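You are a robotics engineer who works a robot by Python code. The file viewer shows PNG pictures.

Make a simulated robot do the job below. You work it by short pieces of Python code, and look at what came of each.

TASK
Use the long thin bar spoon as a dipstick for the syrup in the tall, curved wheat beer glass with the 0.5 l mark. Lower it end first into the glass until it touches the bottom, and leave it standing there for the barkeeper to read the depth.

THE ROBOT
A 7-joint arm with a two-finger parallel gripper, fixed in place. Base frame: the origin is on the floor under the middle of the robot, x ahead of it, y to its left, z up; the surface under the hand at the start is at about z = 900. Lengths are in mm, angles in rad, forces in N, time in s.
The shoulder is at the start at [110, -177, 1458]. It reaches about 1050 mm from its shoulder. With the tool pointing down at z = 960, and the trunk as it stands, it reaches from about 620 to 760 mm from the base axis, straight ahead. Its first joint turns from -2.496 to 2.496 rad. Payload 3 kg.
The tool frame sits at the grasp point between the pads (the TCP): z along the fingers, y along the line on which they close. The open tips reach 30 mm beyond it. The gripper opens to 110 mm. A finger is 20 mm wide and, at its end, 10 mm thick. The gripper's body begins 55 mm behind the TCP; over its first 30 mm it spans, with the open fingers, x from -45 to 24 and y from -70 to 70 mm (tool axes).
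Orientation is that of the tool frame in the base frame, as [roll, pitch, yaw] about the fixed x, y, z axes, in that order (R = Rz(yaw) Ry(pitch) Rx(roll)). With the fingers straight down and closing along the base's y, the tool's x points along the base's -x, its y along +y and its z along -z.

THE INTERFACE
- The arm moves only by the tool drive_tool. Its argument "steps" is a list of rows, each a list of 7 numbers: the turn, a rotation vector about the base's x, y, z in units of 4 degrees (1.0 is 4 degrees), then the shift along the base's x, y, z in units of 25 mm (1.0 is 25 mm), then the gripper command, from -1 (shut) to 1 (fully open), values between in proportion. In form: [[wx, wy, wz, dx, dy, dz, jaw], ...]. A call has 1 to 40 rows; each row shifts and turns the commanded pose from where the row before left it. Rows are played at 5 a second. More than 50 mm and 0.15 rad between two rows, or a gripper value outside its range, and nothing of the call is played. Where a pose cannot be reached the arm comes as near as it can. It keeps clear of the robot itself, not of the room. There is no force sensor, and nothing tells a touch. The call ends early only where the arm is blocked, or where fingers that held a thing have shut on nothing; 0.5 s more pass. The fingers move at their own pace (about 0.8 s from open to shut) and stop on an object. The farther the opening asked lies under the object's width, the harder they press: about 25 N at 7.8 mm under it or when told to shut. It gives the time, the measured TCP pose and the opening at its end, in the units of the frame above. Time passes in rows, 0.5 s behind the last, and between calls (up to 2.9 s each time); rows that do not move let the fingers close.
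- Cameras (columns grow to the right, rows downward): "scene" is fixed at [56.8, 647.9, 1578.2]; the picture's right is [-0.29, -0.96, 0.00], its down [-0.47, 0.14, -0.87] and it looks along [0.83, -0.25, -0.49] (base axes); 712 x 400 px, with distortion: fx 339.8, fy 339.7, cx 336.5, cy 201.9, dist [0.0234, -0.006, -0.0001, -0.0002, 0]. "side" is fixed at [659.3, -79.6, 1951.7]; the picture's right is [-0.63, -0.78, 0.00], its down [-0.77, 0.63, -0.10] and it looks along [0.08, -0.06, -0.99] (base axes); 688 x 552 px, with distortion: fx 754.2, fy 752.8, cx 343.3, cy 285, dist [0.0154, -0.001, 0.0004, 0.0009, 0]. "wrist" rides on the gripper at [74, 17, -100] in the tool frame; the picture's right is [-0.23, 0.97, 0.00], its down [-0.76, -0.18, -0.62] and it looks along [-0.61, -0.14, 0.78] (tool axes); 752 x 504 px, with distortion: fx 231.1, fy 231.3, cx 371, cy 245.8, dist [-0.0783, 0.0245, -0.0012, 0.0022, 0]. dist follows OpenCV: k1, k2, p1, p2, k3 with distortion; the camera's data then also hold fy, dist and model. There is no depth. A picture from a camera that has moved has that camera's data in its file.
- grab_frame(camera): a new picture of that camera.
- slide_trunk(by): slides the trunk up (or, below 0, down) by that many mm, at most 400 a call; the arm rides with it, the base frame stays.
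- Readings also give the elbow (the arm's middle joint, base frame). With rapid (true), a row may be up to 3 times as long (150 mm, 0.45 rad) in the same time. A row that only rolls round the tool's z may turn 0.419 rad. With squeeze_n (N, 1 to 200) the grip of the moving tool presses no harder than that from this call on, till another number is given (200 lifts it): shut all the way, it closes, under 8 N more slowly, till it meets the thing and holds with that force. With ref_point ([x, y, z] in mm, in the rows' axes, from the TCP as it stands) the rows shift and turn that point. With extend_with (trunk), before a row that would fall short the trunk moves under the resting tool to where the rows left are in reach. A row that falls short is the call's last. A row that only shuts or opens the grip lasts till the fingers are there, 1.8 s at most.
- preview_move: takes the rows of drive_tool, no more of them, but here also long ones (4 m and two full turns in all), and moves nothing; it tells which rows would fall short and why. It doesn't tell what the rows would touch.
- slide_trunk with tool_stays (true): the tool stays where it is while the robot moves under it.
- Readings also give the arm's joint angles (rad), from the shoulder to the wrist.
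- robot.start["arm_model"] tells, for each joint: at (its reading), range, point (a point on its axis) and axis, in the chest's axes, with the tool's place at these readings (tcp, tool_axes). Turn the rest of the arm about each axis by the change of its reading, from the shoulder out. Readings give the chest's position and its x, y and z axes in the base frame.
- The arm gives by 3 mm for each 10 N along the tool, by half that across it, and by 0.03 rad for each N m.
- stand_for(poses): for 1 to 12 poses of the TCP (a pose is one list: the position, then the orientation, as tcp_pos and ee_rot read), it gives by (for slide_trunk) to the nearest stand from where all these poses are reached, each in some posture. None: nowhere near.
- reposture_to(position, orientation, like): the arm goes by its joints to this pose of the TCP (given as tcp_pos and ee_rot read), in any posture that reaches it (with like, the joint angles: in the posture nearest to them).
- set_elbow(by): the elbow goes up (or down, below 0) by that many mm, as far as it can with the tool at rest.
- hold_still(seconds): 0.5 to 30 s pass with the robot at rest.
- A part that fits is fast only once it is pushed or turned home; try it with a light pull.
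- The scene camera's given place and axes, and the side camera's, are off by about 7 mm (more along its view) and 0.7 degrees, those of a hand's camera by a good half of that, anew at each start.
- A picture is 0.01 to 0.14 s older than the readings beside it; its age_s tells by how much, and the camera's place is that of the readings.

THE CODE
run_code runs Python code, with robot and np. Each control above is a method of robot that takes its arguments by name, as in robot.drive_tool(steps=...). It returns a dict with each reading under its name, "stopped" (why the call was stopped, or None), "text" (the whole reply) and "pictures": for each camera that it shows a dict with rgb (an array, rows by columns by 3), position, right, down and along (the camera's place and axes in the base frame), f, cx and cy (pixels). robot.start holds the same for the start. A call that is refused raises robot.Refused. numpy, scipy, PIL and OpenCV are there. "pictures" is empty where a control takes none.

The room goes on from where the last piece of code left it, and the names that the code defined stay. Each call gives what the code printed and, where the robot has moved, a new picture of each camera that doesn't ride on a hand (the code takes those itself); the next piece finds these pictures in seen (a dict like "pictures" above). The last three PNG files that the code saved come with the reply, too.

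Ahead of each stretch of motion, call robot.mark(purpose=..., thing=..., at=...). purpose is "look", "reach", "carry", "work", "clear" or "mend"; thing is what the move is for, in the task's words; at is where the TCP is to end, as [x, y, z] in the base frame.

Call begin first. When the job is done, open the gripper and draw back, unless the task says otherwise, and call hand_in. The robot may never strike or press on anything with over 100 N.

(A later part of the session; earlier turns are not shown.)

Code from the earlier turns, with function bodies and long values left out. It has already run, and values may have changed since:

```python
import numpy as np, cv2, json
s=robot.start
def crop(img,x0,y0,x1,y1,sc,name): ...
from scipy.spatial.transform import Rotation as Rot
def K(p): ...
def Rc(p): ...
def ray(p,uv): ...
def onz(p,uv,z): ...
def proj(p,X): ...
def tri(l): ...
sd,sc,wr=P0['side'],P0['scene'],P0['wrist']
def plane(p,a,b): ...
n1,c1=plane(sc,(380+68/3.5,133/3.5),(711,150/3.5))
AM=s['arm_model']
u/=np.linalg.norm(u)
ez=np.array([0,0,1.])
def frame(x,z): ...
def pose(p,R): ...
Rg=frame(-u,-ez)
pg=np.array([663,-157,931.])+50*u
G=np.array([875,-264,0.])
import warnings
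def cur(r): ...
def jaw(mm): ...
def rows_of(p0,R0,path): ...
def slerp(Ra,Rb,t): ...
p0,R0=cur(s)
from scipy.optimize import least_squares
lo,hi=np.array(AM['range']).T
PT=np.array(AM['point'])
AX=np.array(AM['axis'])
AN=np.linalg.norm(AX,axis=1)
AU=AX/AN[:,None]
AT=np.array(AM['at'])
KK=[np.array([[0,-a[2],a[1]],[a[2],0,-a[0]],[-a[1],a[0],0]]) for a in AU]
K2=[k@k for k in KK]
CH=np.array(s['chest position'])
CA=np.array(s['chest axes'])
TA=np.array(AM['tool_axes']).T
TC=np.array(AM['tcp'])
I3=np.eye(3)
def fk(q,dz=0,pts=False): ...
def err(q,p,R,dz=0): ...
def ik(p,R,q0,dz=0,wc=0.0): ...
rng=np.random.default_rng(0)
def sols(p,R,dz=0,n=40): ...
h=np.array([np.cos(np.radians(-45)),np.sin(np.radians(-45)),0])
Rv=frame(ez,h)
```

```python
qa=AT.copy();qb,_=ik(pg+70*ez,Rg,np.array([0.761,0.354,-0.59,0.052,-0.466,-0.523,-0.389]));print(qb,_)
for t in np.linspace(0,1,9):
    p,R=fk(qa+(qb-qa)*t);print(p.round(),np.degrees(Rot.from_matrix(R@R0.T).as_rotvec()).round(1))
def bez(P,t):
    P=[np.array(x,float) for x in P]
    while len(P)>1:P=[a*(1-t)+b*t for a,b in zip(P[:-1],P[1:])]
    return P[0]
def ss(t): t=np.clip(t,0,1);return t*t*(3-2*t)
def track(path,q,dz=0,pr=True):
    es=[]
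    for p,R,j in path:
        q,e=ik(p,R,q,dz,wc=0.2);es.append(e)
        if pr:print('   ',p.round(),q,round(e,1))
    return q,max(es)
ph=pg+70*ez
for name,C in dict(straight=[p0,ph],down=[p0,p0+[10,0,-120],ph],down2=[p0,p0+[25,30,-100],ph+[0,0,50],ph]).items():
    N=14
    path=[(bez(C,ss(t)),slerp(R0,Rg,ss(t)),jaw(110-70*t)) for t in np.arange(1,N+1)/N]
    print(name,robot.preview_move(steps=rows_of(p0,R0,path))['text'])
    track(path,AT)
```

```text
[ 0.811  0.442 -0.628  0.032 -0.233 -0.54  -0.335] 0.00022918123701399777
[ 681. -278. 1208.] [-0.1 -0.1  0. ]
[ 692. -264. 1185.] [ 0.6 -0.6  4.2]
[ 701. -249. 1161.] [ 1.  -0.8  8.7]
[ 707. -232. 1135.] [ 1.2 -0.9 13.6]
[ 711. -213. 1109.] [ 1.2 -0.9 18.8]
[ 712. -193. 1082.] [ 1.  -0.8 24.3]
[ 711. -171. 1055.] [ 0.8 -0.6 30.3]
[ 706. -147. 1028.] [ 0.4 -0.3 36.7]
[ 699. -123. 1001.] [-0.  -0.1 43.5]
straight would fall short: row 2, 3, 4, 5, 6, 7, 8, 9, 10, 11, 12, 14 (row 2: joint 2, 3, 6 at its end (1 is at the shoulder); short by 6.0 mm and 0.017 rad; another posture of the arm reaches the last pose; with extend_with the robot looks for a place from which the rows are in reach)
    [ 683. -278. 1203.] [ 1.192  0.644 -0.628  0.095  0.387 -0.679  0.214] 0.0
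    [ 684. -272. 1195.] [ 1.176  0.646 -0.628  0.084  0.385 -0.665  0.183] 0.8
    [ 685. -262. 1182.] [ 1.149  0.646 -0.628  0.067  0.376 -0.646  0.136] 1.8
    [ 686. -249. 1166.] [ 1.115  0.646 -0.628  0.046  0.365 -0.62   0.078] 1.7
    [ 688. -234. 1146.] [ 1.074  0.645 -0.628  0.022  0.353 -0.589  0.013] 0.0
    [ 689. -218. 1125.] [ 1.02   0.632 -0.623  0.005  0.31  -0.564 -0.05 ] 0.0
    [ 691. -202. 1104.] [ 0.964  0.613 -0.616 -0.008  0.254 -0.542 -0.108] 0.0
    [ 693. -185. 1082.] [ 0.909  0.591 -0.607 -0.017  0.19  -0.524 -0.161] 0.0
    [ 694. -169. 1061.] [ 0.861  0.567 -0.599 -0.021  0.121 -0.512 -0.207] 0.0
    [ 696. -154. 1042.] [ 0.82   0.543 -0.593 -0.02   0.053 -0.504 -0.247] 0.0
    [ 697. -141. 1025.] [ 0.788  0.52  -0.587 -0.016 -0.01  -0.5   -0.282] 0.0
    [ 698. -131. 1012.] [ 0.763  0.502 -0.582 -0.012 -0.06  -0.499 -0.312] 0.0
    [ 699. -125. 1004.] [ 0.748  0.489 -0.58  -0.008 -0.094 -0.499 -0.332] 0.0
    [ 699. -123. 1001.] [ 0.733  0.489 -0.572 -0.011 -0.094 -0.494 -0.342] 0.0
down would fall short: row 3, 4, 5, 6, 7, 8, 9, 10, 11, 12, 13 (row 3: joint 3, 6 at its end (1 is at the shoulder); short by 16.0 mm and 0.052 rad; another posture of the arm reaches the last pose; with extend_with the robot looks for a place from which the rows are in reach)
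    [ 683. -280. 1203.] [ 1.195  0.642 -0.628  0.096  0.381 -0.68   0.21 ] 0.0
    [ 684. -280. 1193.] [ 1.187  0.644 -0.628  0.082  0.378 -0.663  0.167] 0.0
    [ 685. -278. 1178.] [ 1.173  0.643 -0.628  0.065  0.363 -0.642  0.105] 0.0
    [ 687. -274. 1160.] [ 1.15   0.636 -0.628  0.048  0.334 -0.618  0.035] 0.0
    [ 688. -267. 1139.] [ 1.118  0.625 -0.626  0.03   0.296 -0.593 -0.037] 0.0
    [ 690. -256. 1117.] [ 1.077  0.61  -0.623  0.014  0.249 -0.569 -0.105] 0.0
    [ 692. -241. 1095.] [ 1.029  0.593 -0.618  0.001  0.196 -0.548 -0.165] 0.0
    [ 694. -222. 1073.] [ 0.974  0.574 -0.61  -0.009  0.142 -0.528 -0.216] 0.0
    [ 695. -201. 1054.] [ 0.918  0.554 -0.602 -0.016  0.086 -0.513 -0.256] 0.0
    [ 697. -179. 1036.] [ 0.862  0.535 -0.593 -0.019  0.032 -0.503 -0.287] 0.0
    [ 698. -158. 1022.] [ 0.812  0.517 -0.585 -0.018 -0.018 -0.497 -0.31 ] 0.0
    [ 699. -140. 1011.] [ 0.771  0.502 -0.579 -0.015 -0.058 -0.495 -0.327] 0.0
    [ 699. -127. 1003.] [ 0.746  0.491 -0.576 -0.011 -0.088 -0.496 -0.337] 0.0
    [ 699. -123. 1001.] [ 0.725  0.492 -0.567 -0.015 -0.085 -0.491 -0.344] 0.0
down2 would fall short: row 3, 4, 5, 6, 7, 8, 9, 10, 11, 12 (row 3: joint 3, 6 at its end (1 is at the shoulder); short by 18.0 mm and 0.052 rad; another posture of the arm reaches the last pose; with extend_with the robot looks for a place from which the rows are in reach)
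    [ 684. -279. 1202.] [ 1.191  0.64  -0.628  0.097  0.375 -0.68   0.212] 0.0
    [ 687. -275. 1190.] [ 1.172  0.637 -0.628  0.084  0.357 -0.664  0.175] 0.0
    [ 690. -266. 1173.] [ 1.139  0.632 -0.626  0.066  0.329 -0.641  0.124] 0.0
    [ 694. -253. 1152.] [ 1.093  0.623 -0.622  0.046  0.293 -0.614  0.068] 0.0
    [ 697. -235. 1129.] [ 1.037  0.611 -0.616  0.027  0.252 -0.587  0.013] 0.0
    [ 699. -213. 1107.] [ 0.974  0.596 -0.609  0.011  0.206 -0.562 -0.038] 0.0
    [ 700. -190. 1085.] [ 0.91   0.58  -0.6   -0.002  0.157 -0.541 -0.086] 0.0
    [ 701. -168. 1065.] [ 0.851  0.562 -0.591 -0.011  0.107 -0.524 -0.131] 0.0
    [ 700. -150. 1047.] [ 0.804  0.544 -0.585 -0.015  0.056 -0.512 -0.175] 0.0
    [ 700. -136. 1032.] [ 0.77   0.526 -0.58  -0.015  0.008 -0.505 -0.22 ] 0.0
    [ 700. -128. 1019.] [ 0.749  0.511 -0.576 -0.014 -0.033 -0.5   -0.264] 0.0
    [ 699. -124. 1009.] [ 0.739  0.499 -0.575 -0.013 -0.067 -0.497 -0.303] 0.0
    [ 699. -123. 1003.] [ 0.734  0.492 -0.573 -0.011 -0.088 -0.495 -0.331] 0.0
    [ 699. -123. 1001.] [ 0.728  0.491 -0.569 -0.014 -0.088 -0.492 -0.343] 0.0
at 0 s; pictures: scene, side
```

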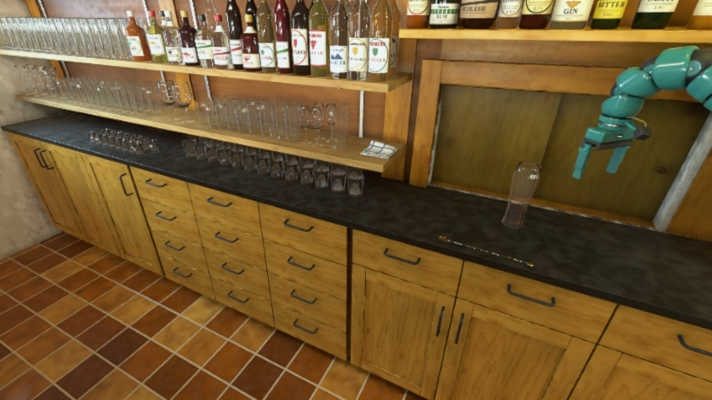

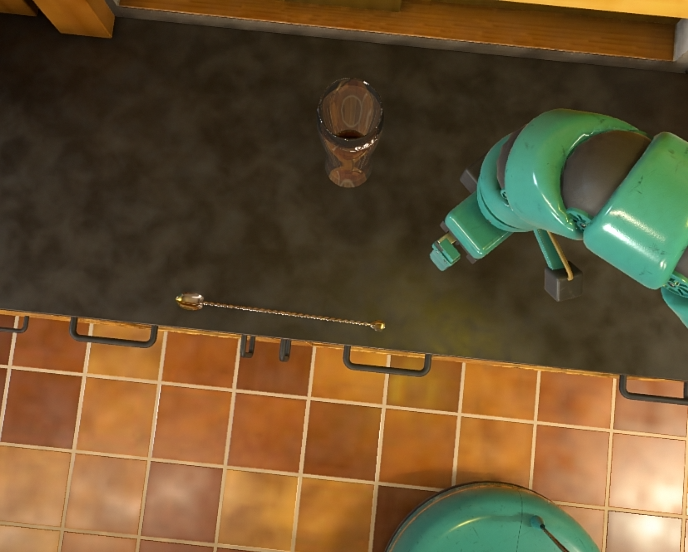

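```python
off0=p0-fk(AT)[0]
def jpath(qa,qb,N,bump,pend,Rend,j0,j1):
    out=[];pe,Re=fk(qb)
    for t in np.arange(1,N+1)/N:
        a=ss(t);q=qa+(qb-qa)*a+bump*a*(1-a)**2*6.75
        p,R=fk(q);out.append((p+off0*(1-a)+(pend-pe)*a,R,jaw(j0+(j1-j0)*t)))
    out[-1]=(pend,Rend,jaw(j1));return out
qb,_=ik(ph,Rg,np.array([0.68,0.5,-0.53,-0.04,-0.05,-0.47,-0.35]));print(qb,_)
for b in (0,0.01,0.02,0.04):
    path=jpath(AT,qb,14,b*np.array([-1,-1,1,0,0,1,0]),ph,Rg,110,40)
    print(b,robot.preview_move(steps=rows_of(p0,R0,path+[(pg+35*ez,Rg,0),(pg,Rg,0)]))['text'])
    for p,R,j in path[::2]:print('   ',p.round(),np.degrees(Rot.from_matrix(R@R0.T).as_rotvec()).round(1))
```

```text
[ 0.685  0.507 -0.54  -0.032 -0.044 -0.473 -0.359] 1.6055630881943174e-05
0 every row is in reach
    [ 684. -279. 1204.] [ 0.1 -0.2  0.5]
    [ 695. -265. 1187.] [ 0.8 -0.8  3.9]
    [ 709. -241. 1155.] [ 1.5 -1.5 10. ]
    [ 718. -208. 1113.] [ 1.6 -1.7 18.4]
    [ 717. -174. 1067.] [ 1.1 -1.4 27.9]
    [ 709. -143. 1028.] [ 0.5 -0.7 36.9]
    [ 701. -125. 1004.] [ 0.1 -0.1 42.7]
0.01 every row is in reach
    [ 685. -279. 1204.] [ 0.3 -0.3  0.4]
    [ 700. -264. 1185.] [ 2.1 -1.7  3.5]
    [ 716. -238. 1150.] [ 3.4 -2.7  9.4]
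    [ 723. -205. 1107.] [ 3.1 -2.6 17.8]
    [ 719. -172. 1064.] [ 1.8 -1.8 27.7]
    [ 709. -143. 1027.] [ 0.6 -0.8 36.8]
    [ 701. -125. 1004.] [ 0.1 -0.1 42.7]
0.02 every row is in reach
    [ 686. -278. 1203.] [ 0.5 -0.5  0.4]
    [ 705. -263. 1182.] [ 3.3 -2.5  3.2]
    [ 723. -235. 1145.] [ 5.3 -3.9  8.7]
    [ 727. -202. 1101.] [ 4.6 -3.5 17.2]
    [ 720. -170. 1060.] [ 2.5 -2.1 27.4]
    [ 709. -143. 1026.] [ 0.7 -0.8 36.8]
    [ 701. -125. 1004.] [ 0.1 -0.1 42.7]
0.04 every row is in reach
    [ 687. -278. 1203.] [ 0.9 -0.8  0.3]
    [ 714. -261. 1177.] [ 5.8 -4.1  2.3]
    [ 735. -231. 1133.] [ 8.9 -6.1  7.2]
    [ 736. -196. 1088.] [ 7.4 -5.2 16. ]
    [ 723. -166. 1053.] [ 3.8 -2.9 26.9]
    [ 710. -142. 1025.] [ 1.  -1.  36.7]
    [ 701. -125. 1004.] [ 0.1 -0.2 42.7]
at 0 s; pictures: scene, side
```

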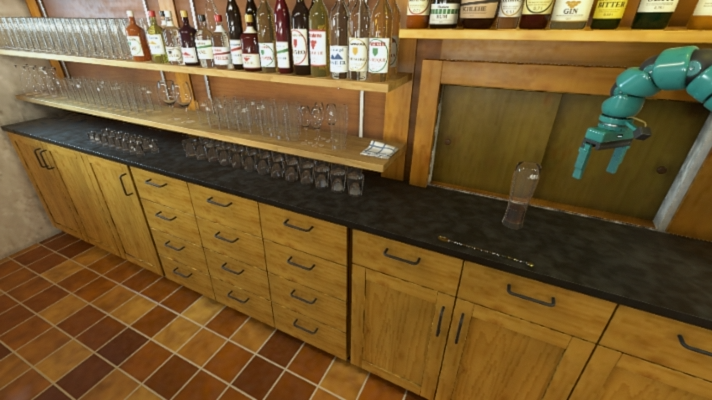

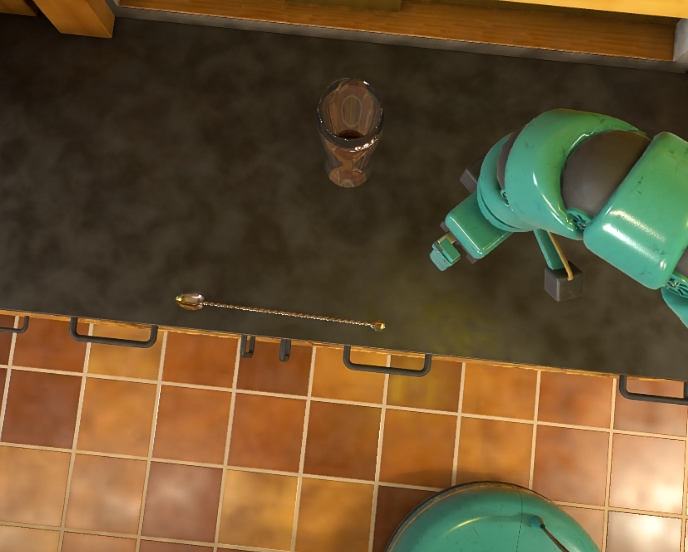

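```python
tipT=np.array([-245,0,29.]);endT=np.array([50,0,24.]);camT=np.array([74,17,-100.])
nW=np.array([.709,-.705,0])
def clear(p,R):
    pts=np.array([p+R@(endT+(tipT-endT)*t) for t in np.linspace(0,1,40)])
    dr=np.maximum(np.linalg.norm(pts[:,:2]-G[:2],axis=1)-41,0);dz=np.maximum(pts[:,2]-1127,0)
    return np.hypot(dr,dz).min()
def carry(pg,Rg,ptop,Rv,h,N):
    C=[pg,pg+[0,0,150],np.r_[(ptop-110*h)[:2],ptop[2]-70],ptop-90*h+[0,0,5],ptop]
    return [(bez(C,ss(t)),slerp(Rg,Rv,ss((t-0.1)/0.8)),-1) for t in np.arange(1,N+1)/N]
for az in(-45,-35,-25):
    h=np.array([np.cos(np.radians(az)),np.sin(np.radians(az)),0]);Rv=frame(ez,h)
    ptop=G+1150*ez-Rv@tipT
    pa=jpath(AT,qb,8,0.005*np.array([-1,-1,1,0,0,1,0]),ph,Rg,110,40)+[(pg+35*ez,Rg,0),(pg,Rg,0)]
    pc=carry(pg,Rg,ptop,Rv,h,22)
    pl=[(ptop-ez*d,Rv,-1) for d in(60,120,180,240)]+[(ptop-ez*225-60*h,Rv,0),(ptop-ez*200-120*h,Rv,0)]
    print(az,robot.preview_move(steps=rows_of(p0,R0,pa+pc+pl))['text'])
    if az==-45:
        q=qb
        for p,R,j in pa[-2:]+pc+pl:
            q,e=ik(p,R,q,wc=.2);print(p.round(),'tip',(p+R@tipT).round(),round(clear(p,R)),'cam',(p+R@camT)[2].round(),((p+R@camT)@nW).round(),q,round(e,1))
```

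```text
-45 every row is in reach
[ 699. -123.  966.] tip [877.  46. 937.] 183 cam 1066.0 563.0 [ 0.596  0.487 -0.478 -0.05  -0.092 -0.436 -0.379] 0.0
[ 699. -123.  931.] tip [877.  46. 902.] 183 cam 1031.0 563.0 [ 0.558  0.454 -0.447 -0.042 -0.171 -0.424 -0.383] 0.0
[ 699. -123.  935.] tip [877.  46. 906.] 183 cam 1035.0 563.0 [ 0.559  0.458 -0.448 -0.044 -0.161 -0.424 -0.384] 0.0
[ 700. -123.  945.] tip [877.  46. 916.] 182 cam 1045.0 563.0 [ 0.566  0.469 -0.454 -0.048 -0.135 -0.426 -0.384] 0.0
[ 700. -123.  963.] tip [877.  46. 932.] 181 cam 1063.0 564.0 [ 0.6    0.48  -0.483 -0.044 -0.121 -0.442 -0.376] 0.0
[ 702. -124.  987.] tip [874.  49. 949.] 179 cam 1089.0 566.0 [ 0.623  0.497 -0.511 -0.038 -0.116 -0.467 -0.376] 0.0
[ 706. -126. 1017.] tip [869.  52. 968.] 175 cam 1122.0 568.0 [ 0.625  0.521 -0.53  -0.032 -0.113 -0.496 -0.396] 0.0
[ 712. -130. 1053.] tip [863.  54. 988.] 167 cam 1160.0 572.0 [ 0.634  0.542 -0.555 -0.014 -0.137 -0.541 -0.434] 0.0
[ 719. -134. 1094.] tip [ 856.   52. 1008.] 156 cam 1203.0 577.0 [ 0.632  0.561 -0.574  0.008 -0.189 -0.591 -0.503] 0.0
[ 728. -139. 1137.] tip [ 849.   46. 1028.] 143 cam 1248.0 582.0 [ 0.593  0.586 -0.569  0.017 -0.245 -0.625 -0.608] 0.0
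[ 738. -146. 1180.] tip [ 841.   34. 1047.] 133 cam 1293.0 587.0 [ 0.558  0.601 -0.567  0.031 -0.348 -0.658 -0.744] 0.0
[ 749. -153. 1223.] tip [ 834.   16. 1064.] 135 cam 1335.0 593.0 [ 0.523  0.612 -0.564  0.039 -0.479 -0.677 -0.903] 0.0
[ 761. -161. 1262.] tip [ 829.   -9. 1080.] 141 cam 1372.0 598.0 [ 0.49   0.624 -0.56   0.036 -0.605 -0.675 -1.059] 0.0
[ 772. -169. 1298.] tip [ 825.  -39. 1095.] 140 cam 1404.0 604.0 [ 0.489  0.626 -0.573  0.04  -0.75  -0.669 -1.217] 0.0
[ 784. -178. 1327.] tip [ 824.  -73. 1108.] 130 cam 1429.0 610.0 [ 0.508  0.628 -0.593  0.039 -0.871 -0.65  -1.35 ] 0.0
[ 795. -187. 1351.] tip [ 826. -109. 1119.] 111 cam 1447.0 616.0 [ 0.544  0.63  -0.618  0.036 -0.97  -0.623 -1.455] 0.0
[ 805. -196. 1369.] tip [ 830. -145. 1129.] 84 cam 1459.0 624.0 [ 0.569  0.646 -0.628  0.012 -1.    -0.581 -1.489] 0.6
[ 815. -205. 1381.] tip [ 837. -178. 1137.] 54 cam 1466.0 632.0 [ 0.579  0.646 -0.628 -0.004 -1.073 -0.545 -1.521] 4.7
[ 825. -214. 1389.] tip [ 845. -208. 1143.] 27 cam 1469.0 641.0 [ 0.593  0.646 -0.628 -0.022 -1.137 -0.511 -1.524] 7.0
[ 834. -223. 1393.] tip [ 854. -232. 1147.] 20 cam 1470.0 651.0 [ 0.609  0.646 -0.628 -0.038 -1.192 -0.482 -1.509] 7.0
[ 842. -231. 1395.] tip [ 863. -249. 1150.] 23 cam 1469.0 661.0 [ 0.624  0.646 -0.628 -0.049 -1.229 -0.462 -1.492] 4.8
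[ 849. -238. 1395.] tip [ 869. -258. 1150.] 23 cam 1469.0 669.0 [ 0.637  0.646 -0.628 -0.051 -1.239 -0.452 -1.489] 0.8
[ 853. -242. 1395.] tip [ 873. -262. 1150.] 23 cam 1469.0 675.0 [ 0.634  0.641 -0.62  -0.049 -1.254 -0.449 -1.495] 0.0
[ 854. -243. 1395.] tip [ 875. -264. 1150.] 23 cam 1469.0 677.0 [ 0.631  0.639 -0.616 -0.048 -1.262 -0.448 -1.498] 0.0
[ 854. -243. 1335.] tip [ 875. -264. 1090.] 0 cam 1409.0 677.0 [ 0.583  0.608 -0.606 -0.113 -1.408 -0.444 -1.207] 0.0
[ 854. -243. 1275.] tip [ 875. -264. 1030.] 0 cam 1349.0 677.0 [ 0.573  0.556 -0.602 -0.141 -1.572 -0.464 -1.033] 0.0
[ 854. -243. 1215.] tip [ 875. -264.  970.] 0 cam 1289.0 677.0 [ 0.542  0.502 -0.57  -0.163 -1.734 -0.487 -0.89 ] 0.0
[ 854. -243. 1155.] tip [ 875. -264.  910.] 0 cam 1229.0 677.0 [ 0.41   0.467 -0.465 -0.197 -1.867 -0.5   -0.689] 0.0
[ 812. -201. 1170.] tip [ 833. -222.  925.] 19 cam 1244.0 617.0 [ 0.337  0.51  -0.51  -0.255 -1.677 -0.516 -0.529] 0.0
[ 770. -159. 1195.] tip [ 790. -179.  950.] 79 cam 1269.0 557.0 [ 0.227  0.553 -0.54  -0.296 -1.477 -0.509 -0.432] 0.0
-35 would fall short: row 16, 17, 18, 19, 20, 21, 22, 23, 24, 25, 26, 27, 28, 29 (row 16: joint 3, 6 at its end (1 is at the shoulder); short by 13.0 mm and 0.035 rad; another posture of the arm reaches the last pose; with extend_with the robot looks for a place from which the rows are in reach)
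-25 would fall short: row 16, 17, 18, 19, 20, 21, 22, 23, 24, 25, 26, 27 (row 16: joint 3, 6 at its end (1 is at the shoulder); short by 25.0 mm and 0.087 rad; another posture of the arm reaches the last pose; with extend_with the robot looks for a place from which the rows are in reach)
at 0 s; pictures: scene, side
```

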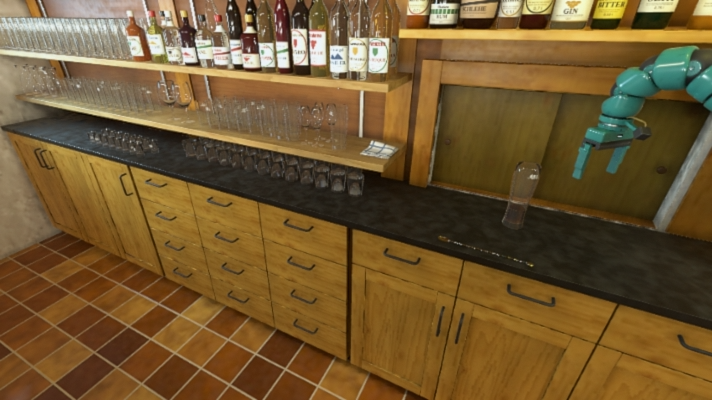

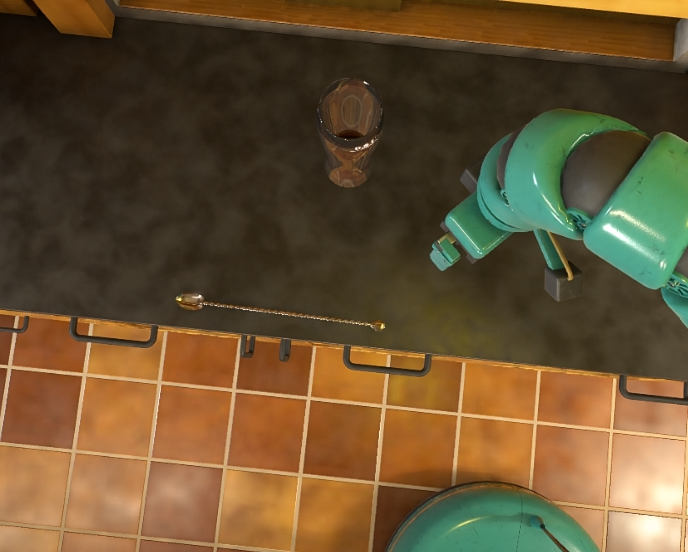

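```python
ph=pg+45*ez
qb,_=ik(ph,Rg,np.array([0.66,0.48,-0.52,-0.04,-0.1,-0.46,-0.36]))
path=jpath(AT,qb,13,0.005*np.array([-1,-1,1,0,0,1,0]),ph,Rg,110,32)
rows=rows_of(p0,R0,path)
t=robot.preview_move(steps=rows)['text'];print(t)
if t.startswith('every'):
    robot.mark(purpose='reach',thing='bar spoon',at=[float(v) for v in pg])
    r=robot.drive_tool(steps=rows);print(r['text']);r1=r
    W1=robot.grab_frame(camera='wrist')['pictures']['wrist']
    crop(W1['rgb'],0,0,752,504,1.8,'a.png')
```

```text
every row is in reach
time: 4.3
tcp_pos: [699.7, -121.1, 974.9]
ee_rot: [3.141, 0.004, -2.38]
opening: 32.0
joint angles: [0.798, 0.628, -0.642, -0.11, 0.319, -0.41, -0.396]
elbow: [518.9, -191.7, 1315.5]
joints allow a turn about the tool's z of: [3.316, -2.618]
trunk travel left (down, up): [-765.0, 125.0]
chest position: [3.4, -2.3, 1371.5]
chest axes: [[1.0, 0.0004, -0.0021], [-0.0004, 1.0, 0.0018], [0.0021, -0.0018, 1.0]]
at 4 s; pictures: scene, side, a.png
```

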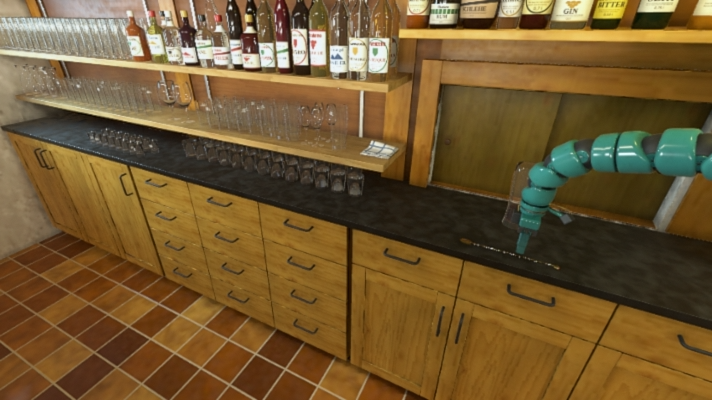

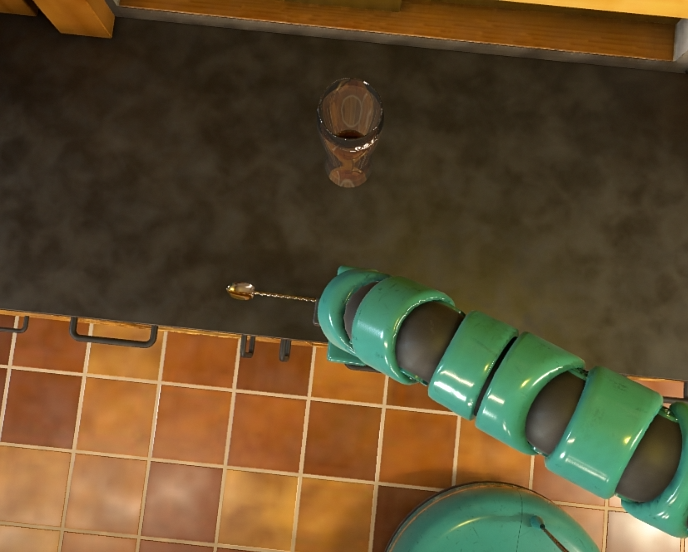

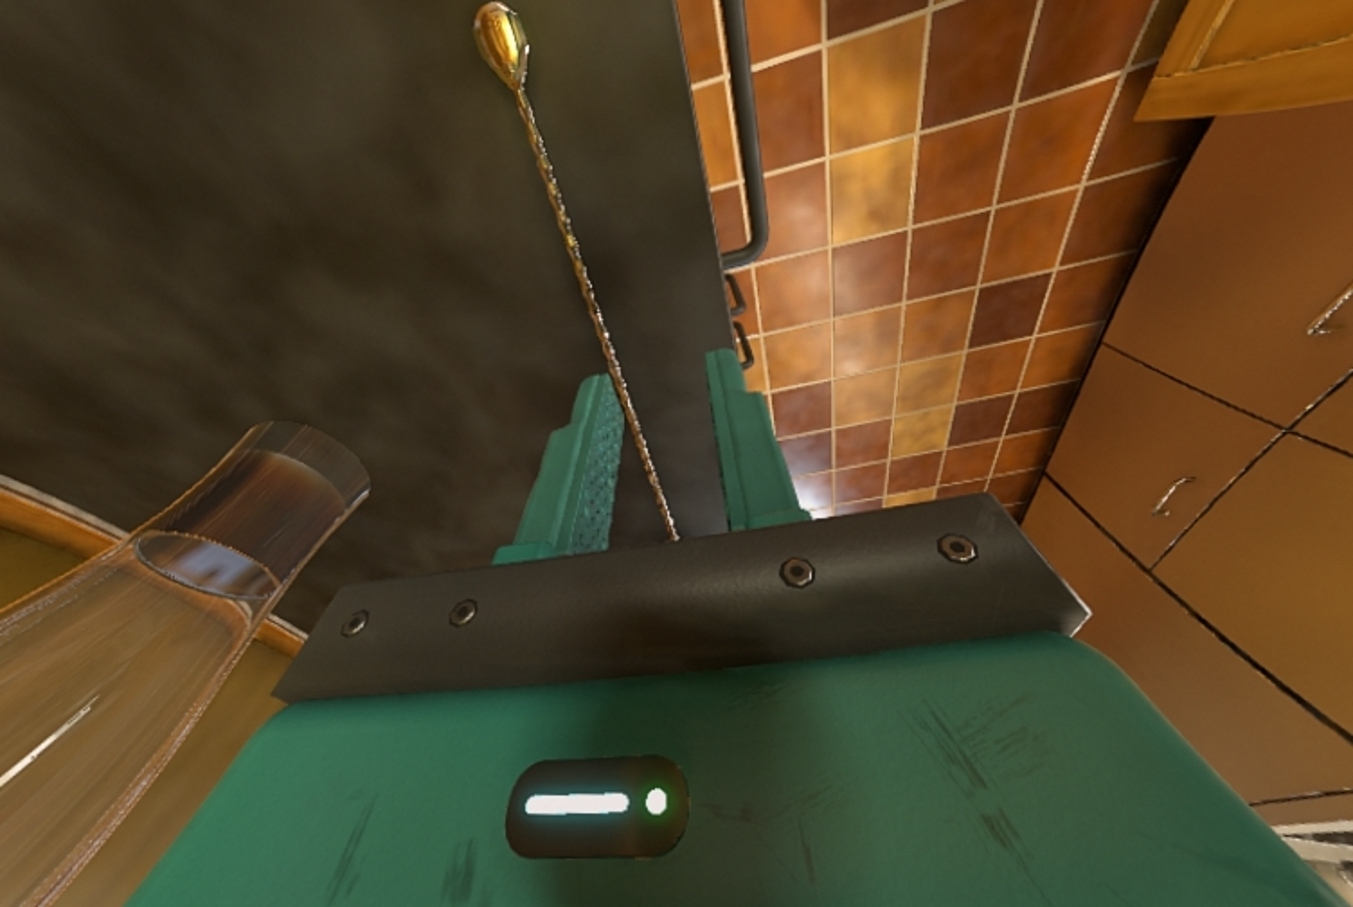

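```python
S1={c:robot.grab_frame(camera=c)['pictures'][c] for c in('side','scene','wrist')}
print('diff wrist',np.abs(cv2.GaussianBlur(S1['wrist']['rgb'].astype(float),(0,0),1.5)-cv2.GaussianBlur(W1['rgb'].astype(float),(0,0),1.5)).max())
crop(S1['wrist']['rgb'],240,0,480,320,4,'a.png')
crop(S1['side']['rgb'],215,265,335,325,9,'b.png')
crop(S1['scene']['rgb'],450,215,580,285,9,'c.png')
print({k:v for k,v in S1['wrist'].items() if k!='rgb'})
```

```text
diff wrist 5.869401184992483
{'position': array([ 635.1, -160.1, 1075.8]), 'right': array([-0.507,  0.862,  0.002]), 'down': array([0.672, 0.393, 0.628]), 'along': array([ 0.54 ,  0.319, -0.778]), 'f': 231.1, 'cx': 371.0, 'cy': 245.8, 'fy': 231.3, 'dist': array([-0.078,  0.025, -0.001,  0.002,  0.   ]), 'model': 'radial', 'age_s': 0.035}
at 4 s; pictures: a.png, b.png, c.png
```

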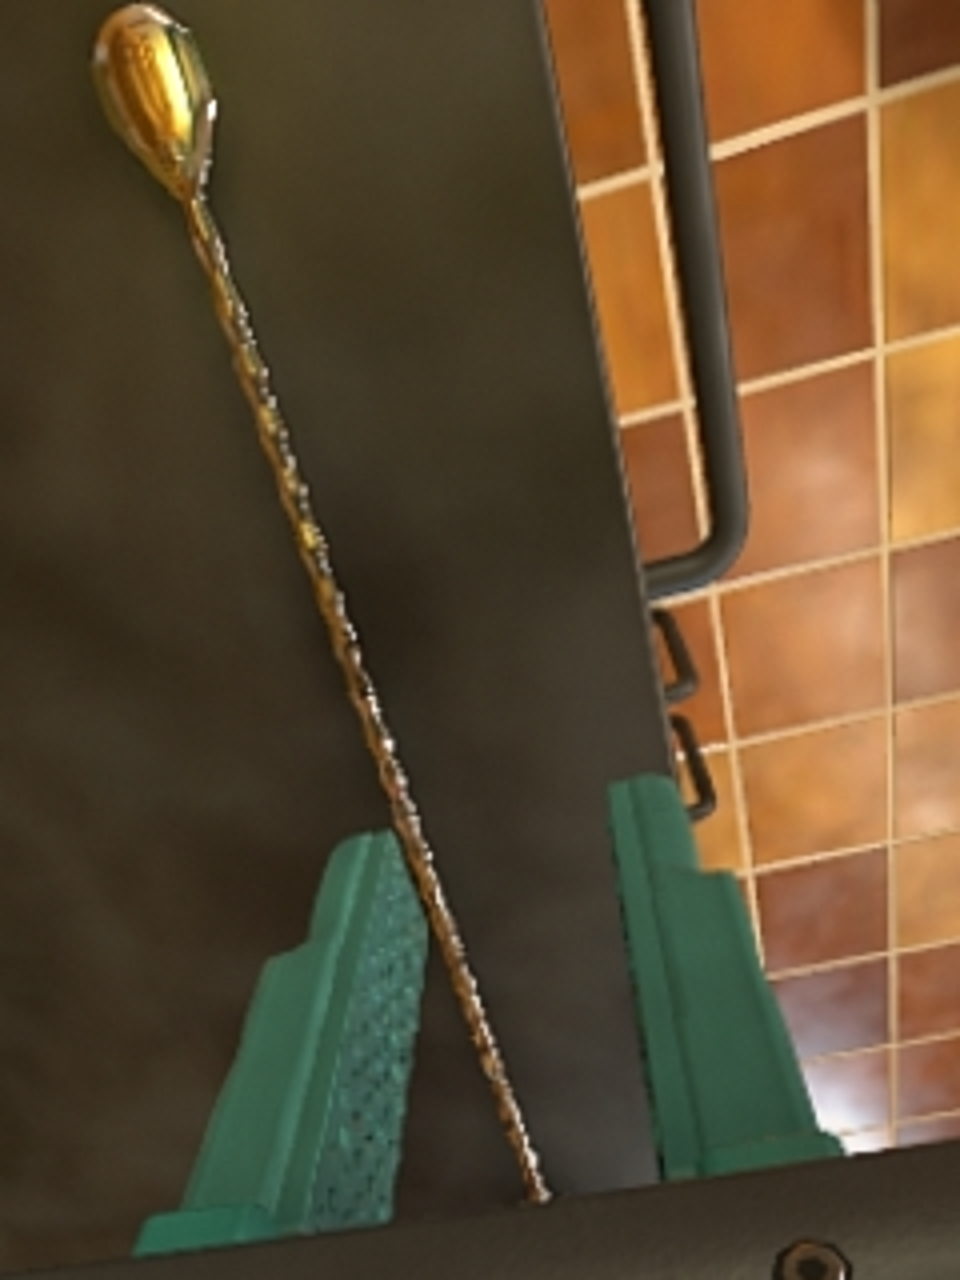

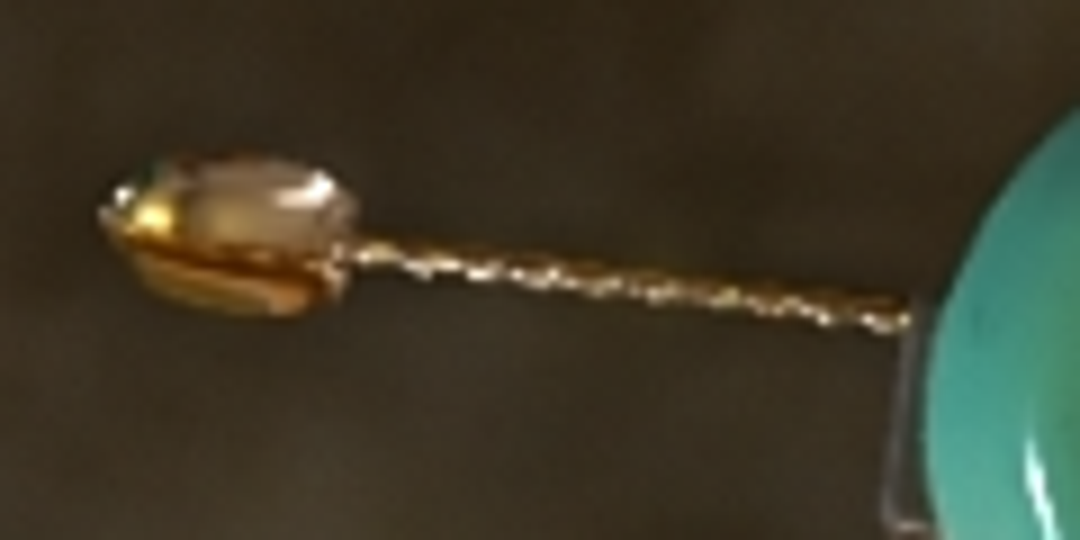

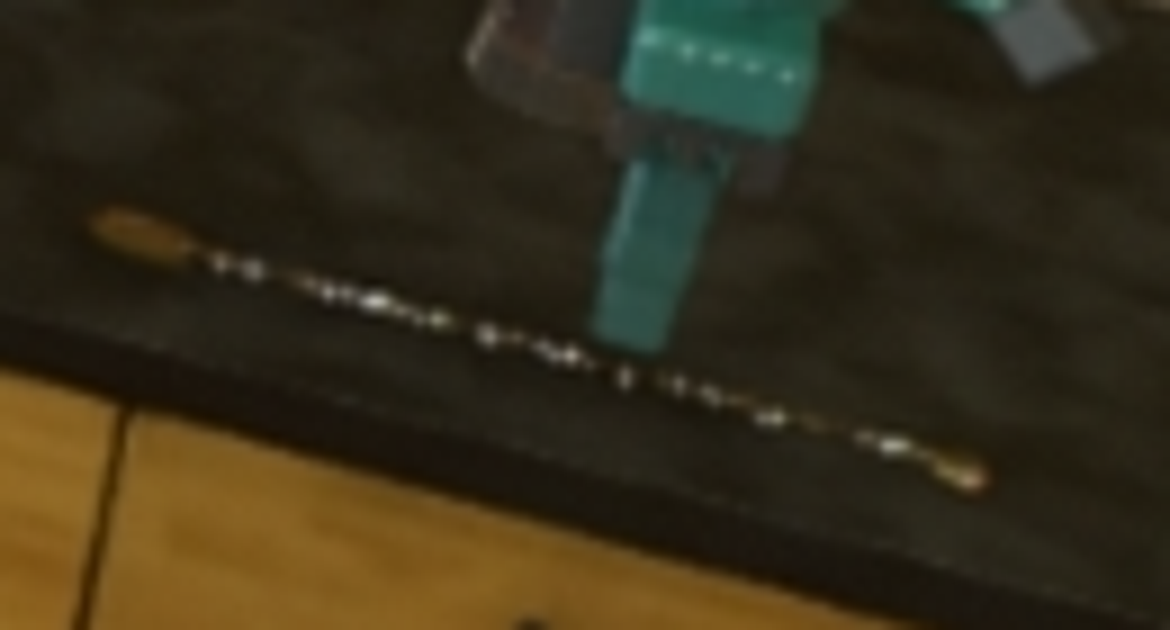

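```python
W1=S1['wrist'];p1,R1=cur(r1)
f=lambda x,y:(240+x/4-.5,y/4-.5)
for n,uv,z in[('end',f(127,3),907.5),('knobc',f(150,80),907.5),('neck',f(192,200),907.5),('s1',f(309,533),907),('s2',f(395,790),906.5),('s3',f(540,1195),905)]:
    X=onz(W1,uv,z);print(n,X,R1.T@(X-p1))
g=lambda x,y:(215+x/9-.5,265+y/9-.5)
for n,uv in[('tip',g(98,213)),('neck',g(358,250)),('s',g(900,315))]:print(n,onz(sd,uv,905))
k=lambda x,y:(450+x/9-.5,215+y/9-.5)
print('scene',onz(sc,k(90,218),905),onz(sc,k(960,472),907.5))
print('knob tri',tri([(sc,k(960,472)),(W1,f(150,80))]))
for X in([10,-16,30],[-10,-16,30],[10,16,30],[10,26,30],[10,-26,30]):
    uv=proj(W1,p1+R1@np.array(X))[0];print(X,((uv[0]+.5-240)*4).round(),((uv[1]+.5)*4).round())
for X in([10,-55,30],[-10,-55,30],[10,55,30],[-10,55,30]):
    print(X,proj(wr,p0+R0@np.array(X))[0])
crop(wr['rgb'],240,165,520,275,5,'a.png')
crop(W1['rgb'],300,180,440,260,10,'b.png')
crop(W1['rgb'],0,210,240,504,4,'c.png')
```

```text
end [ 636.932 -219.388  907.5  ] [113.522 -27.86   66.93 ]
knobc [ 642.516 -214.7    907.5  ] [106.246 -28.321  66.959]
neck [ 651.911 -205.61   907.5  ] [ 93.173 -28.225  67.011]
s1 [ 685.591 -173.13   907.   ] [ 46.386 -27.96   67.698]
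s2 [ 722.364 -139.093  906.5  ] [ -3.712 -28.703  68.398]
s3 [819.376 -46.661 905.   ] [-137.702  -28.753   70.434]
tip [843.398 -17.249 905.   ]
neck [813.477 -44.935 905.   ]
s [ 752.673 -103.75   905.   ]
scene [837.629 -21.376 905.   ] [ 628.474 -208.491  907.5  ]
knob tri (array([ 640.592, -220.841,  895.612]), [3.3, 3.3])
[10, -16, 30] 417.0 807.0
[-10, -16, 30] 452.0 910.0
[10, 16, 30] 617.0 764.0
[10, 26, 30] 682.0 751.0
[10, -26, 30] 358.0 821.0
[10, -55, 30] [284.383 213.686]
[-10, -55, 30] [297.007 237.597]
[10, 55, 30] [456.854 176.441]
[-10, 55, 30] [457.152 205.864]
at 4 s; pictures: a.png, b.png, c.png
```

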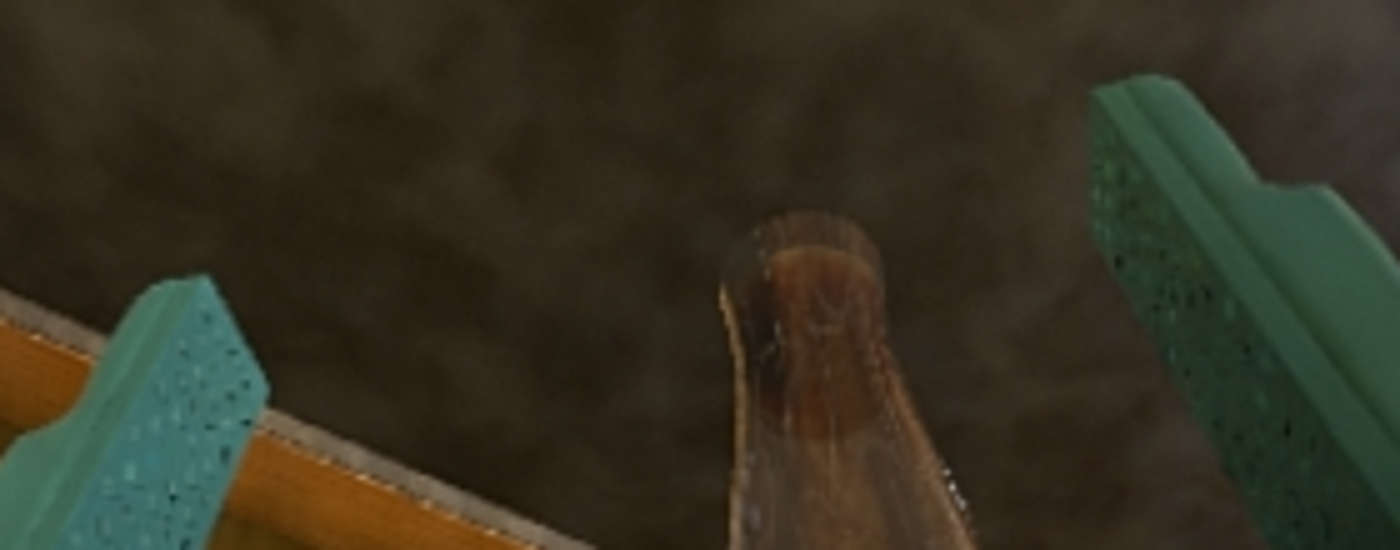

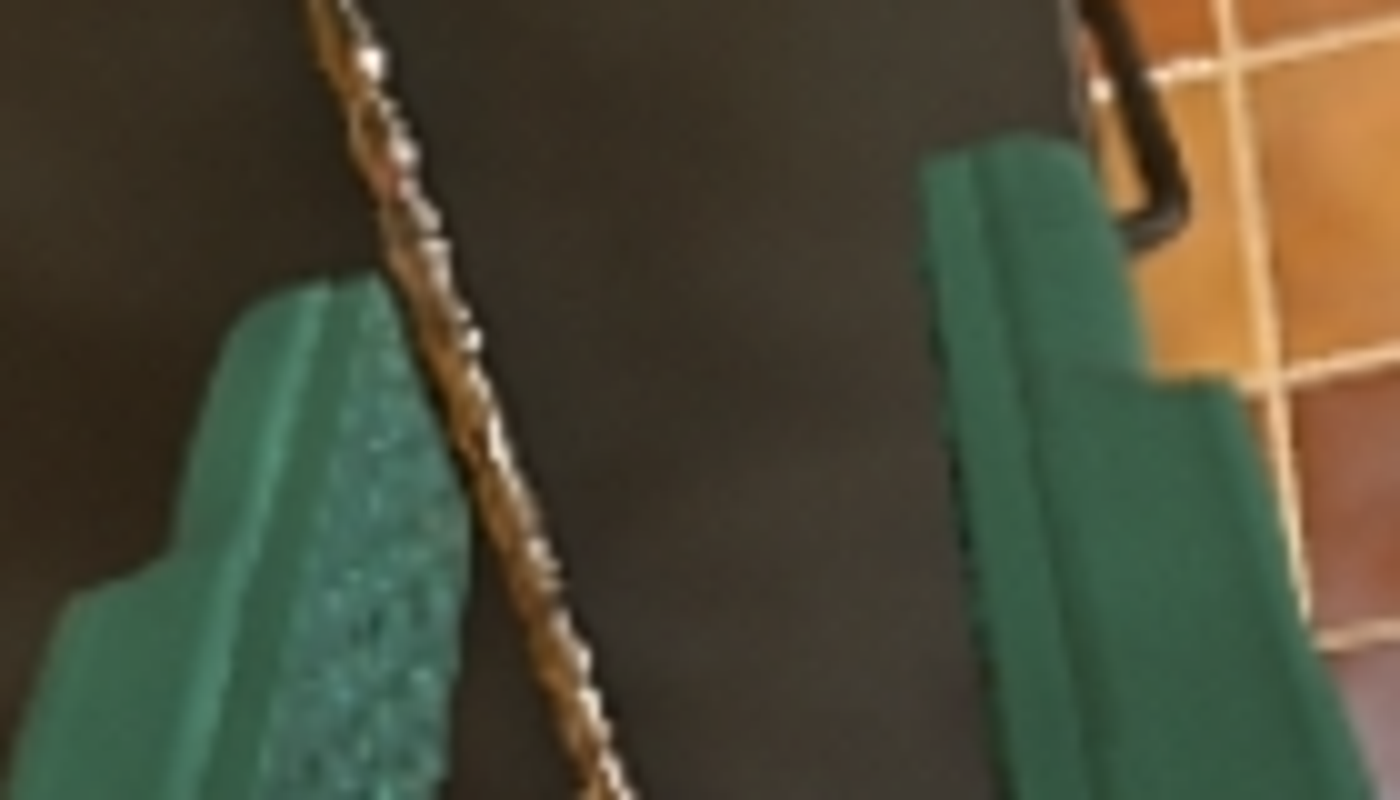

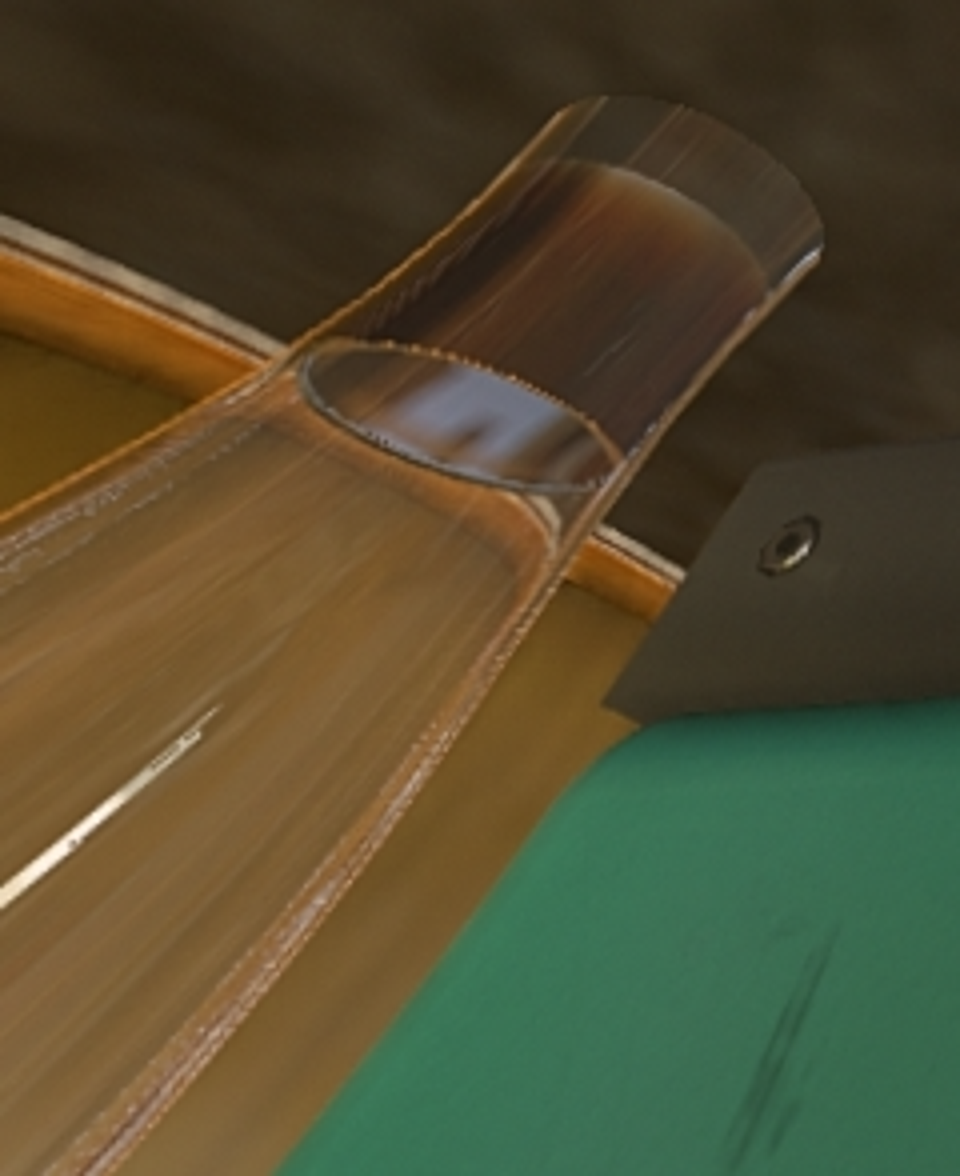

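```python
from scipy.ndimage import map_coordinates
for uv in[(81,448),(151,458),(225,466),(298,473),(373,481),(160,382),(234,390),(308,397),(456,412),(531,420),(606,428),(7,366)]:
    X=onz(sd,uv,0);print(uv,X.round(),(X@nW).round(),(X@np.array([.705,.709,0])).round())
for uv in[f(873,100),f(881,349),f(887,548),f(889,714),f(891,945),f(713,588)]:
    X=onz(W1,uv,0);print(np.round(uv),X.round(),(X@nW).round(),(X@np.array([.705,.709,0])).round())
crop(wr['rgb'],370,0,752,330,3.3,'a.png')
crop(W1['rgb'],360,0,690,310,3.5,'b.png')
crop(sd['rgb'],220,310,460,410,5.5,'c.png')
```

```text
(81, 448) [912. 573.   0.] 243.0 1050.0
(151, 458) [780. 451.   0.] 235.0 870.0
(225, 466) [646. 318.   0.] 234.0 681.0
(298, 473) [516. 185.   0.] 235.0 495.0
(373, 481) [381.  50.   0.] 235.0 304.0
(160, 382) [918. 316.   0.] 428.0 871.0
(234, 390) [782. 182.   0.] 426.0 680.0
(308, 397) [648.  46.   0.] 428.0 490.0
(456, 412) [ 381. -224.    0.] 428.0 110.0
(531, 420) [ 245. -359.    0.] 427.0 -82.0
(606, 428) [ 110. -494.    0.] 427.0 -273.0
(7, 366) [1198.  596.    0.] 429.0 1267.0
[458.  24.] [377.  40.   0.] 240.0 294.0
[460.  87.] [511. 175.   0.] 239.0 484.0
[461. 136.] [648. 311.   0.] 240.0 677.0
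[462. 178.] [790. 449.   0.] 243.0 875.0
[462. 236.] [1048.  703.    0.] 247.0 1237.0
[418. 146.] [782. 172.   0.] 433.0 674.0
at 4 s; pictures: a.png, b.png, c.png
```

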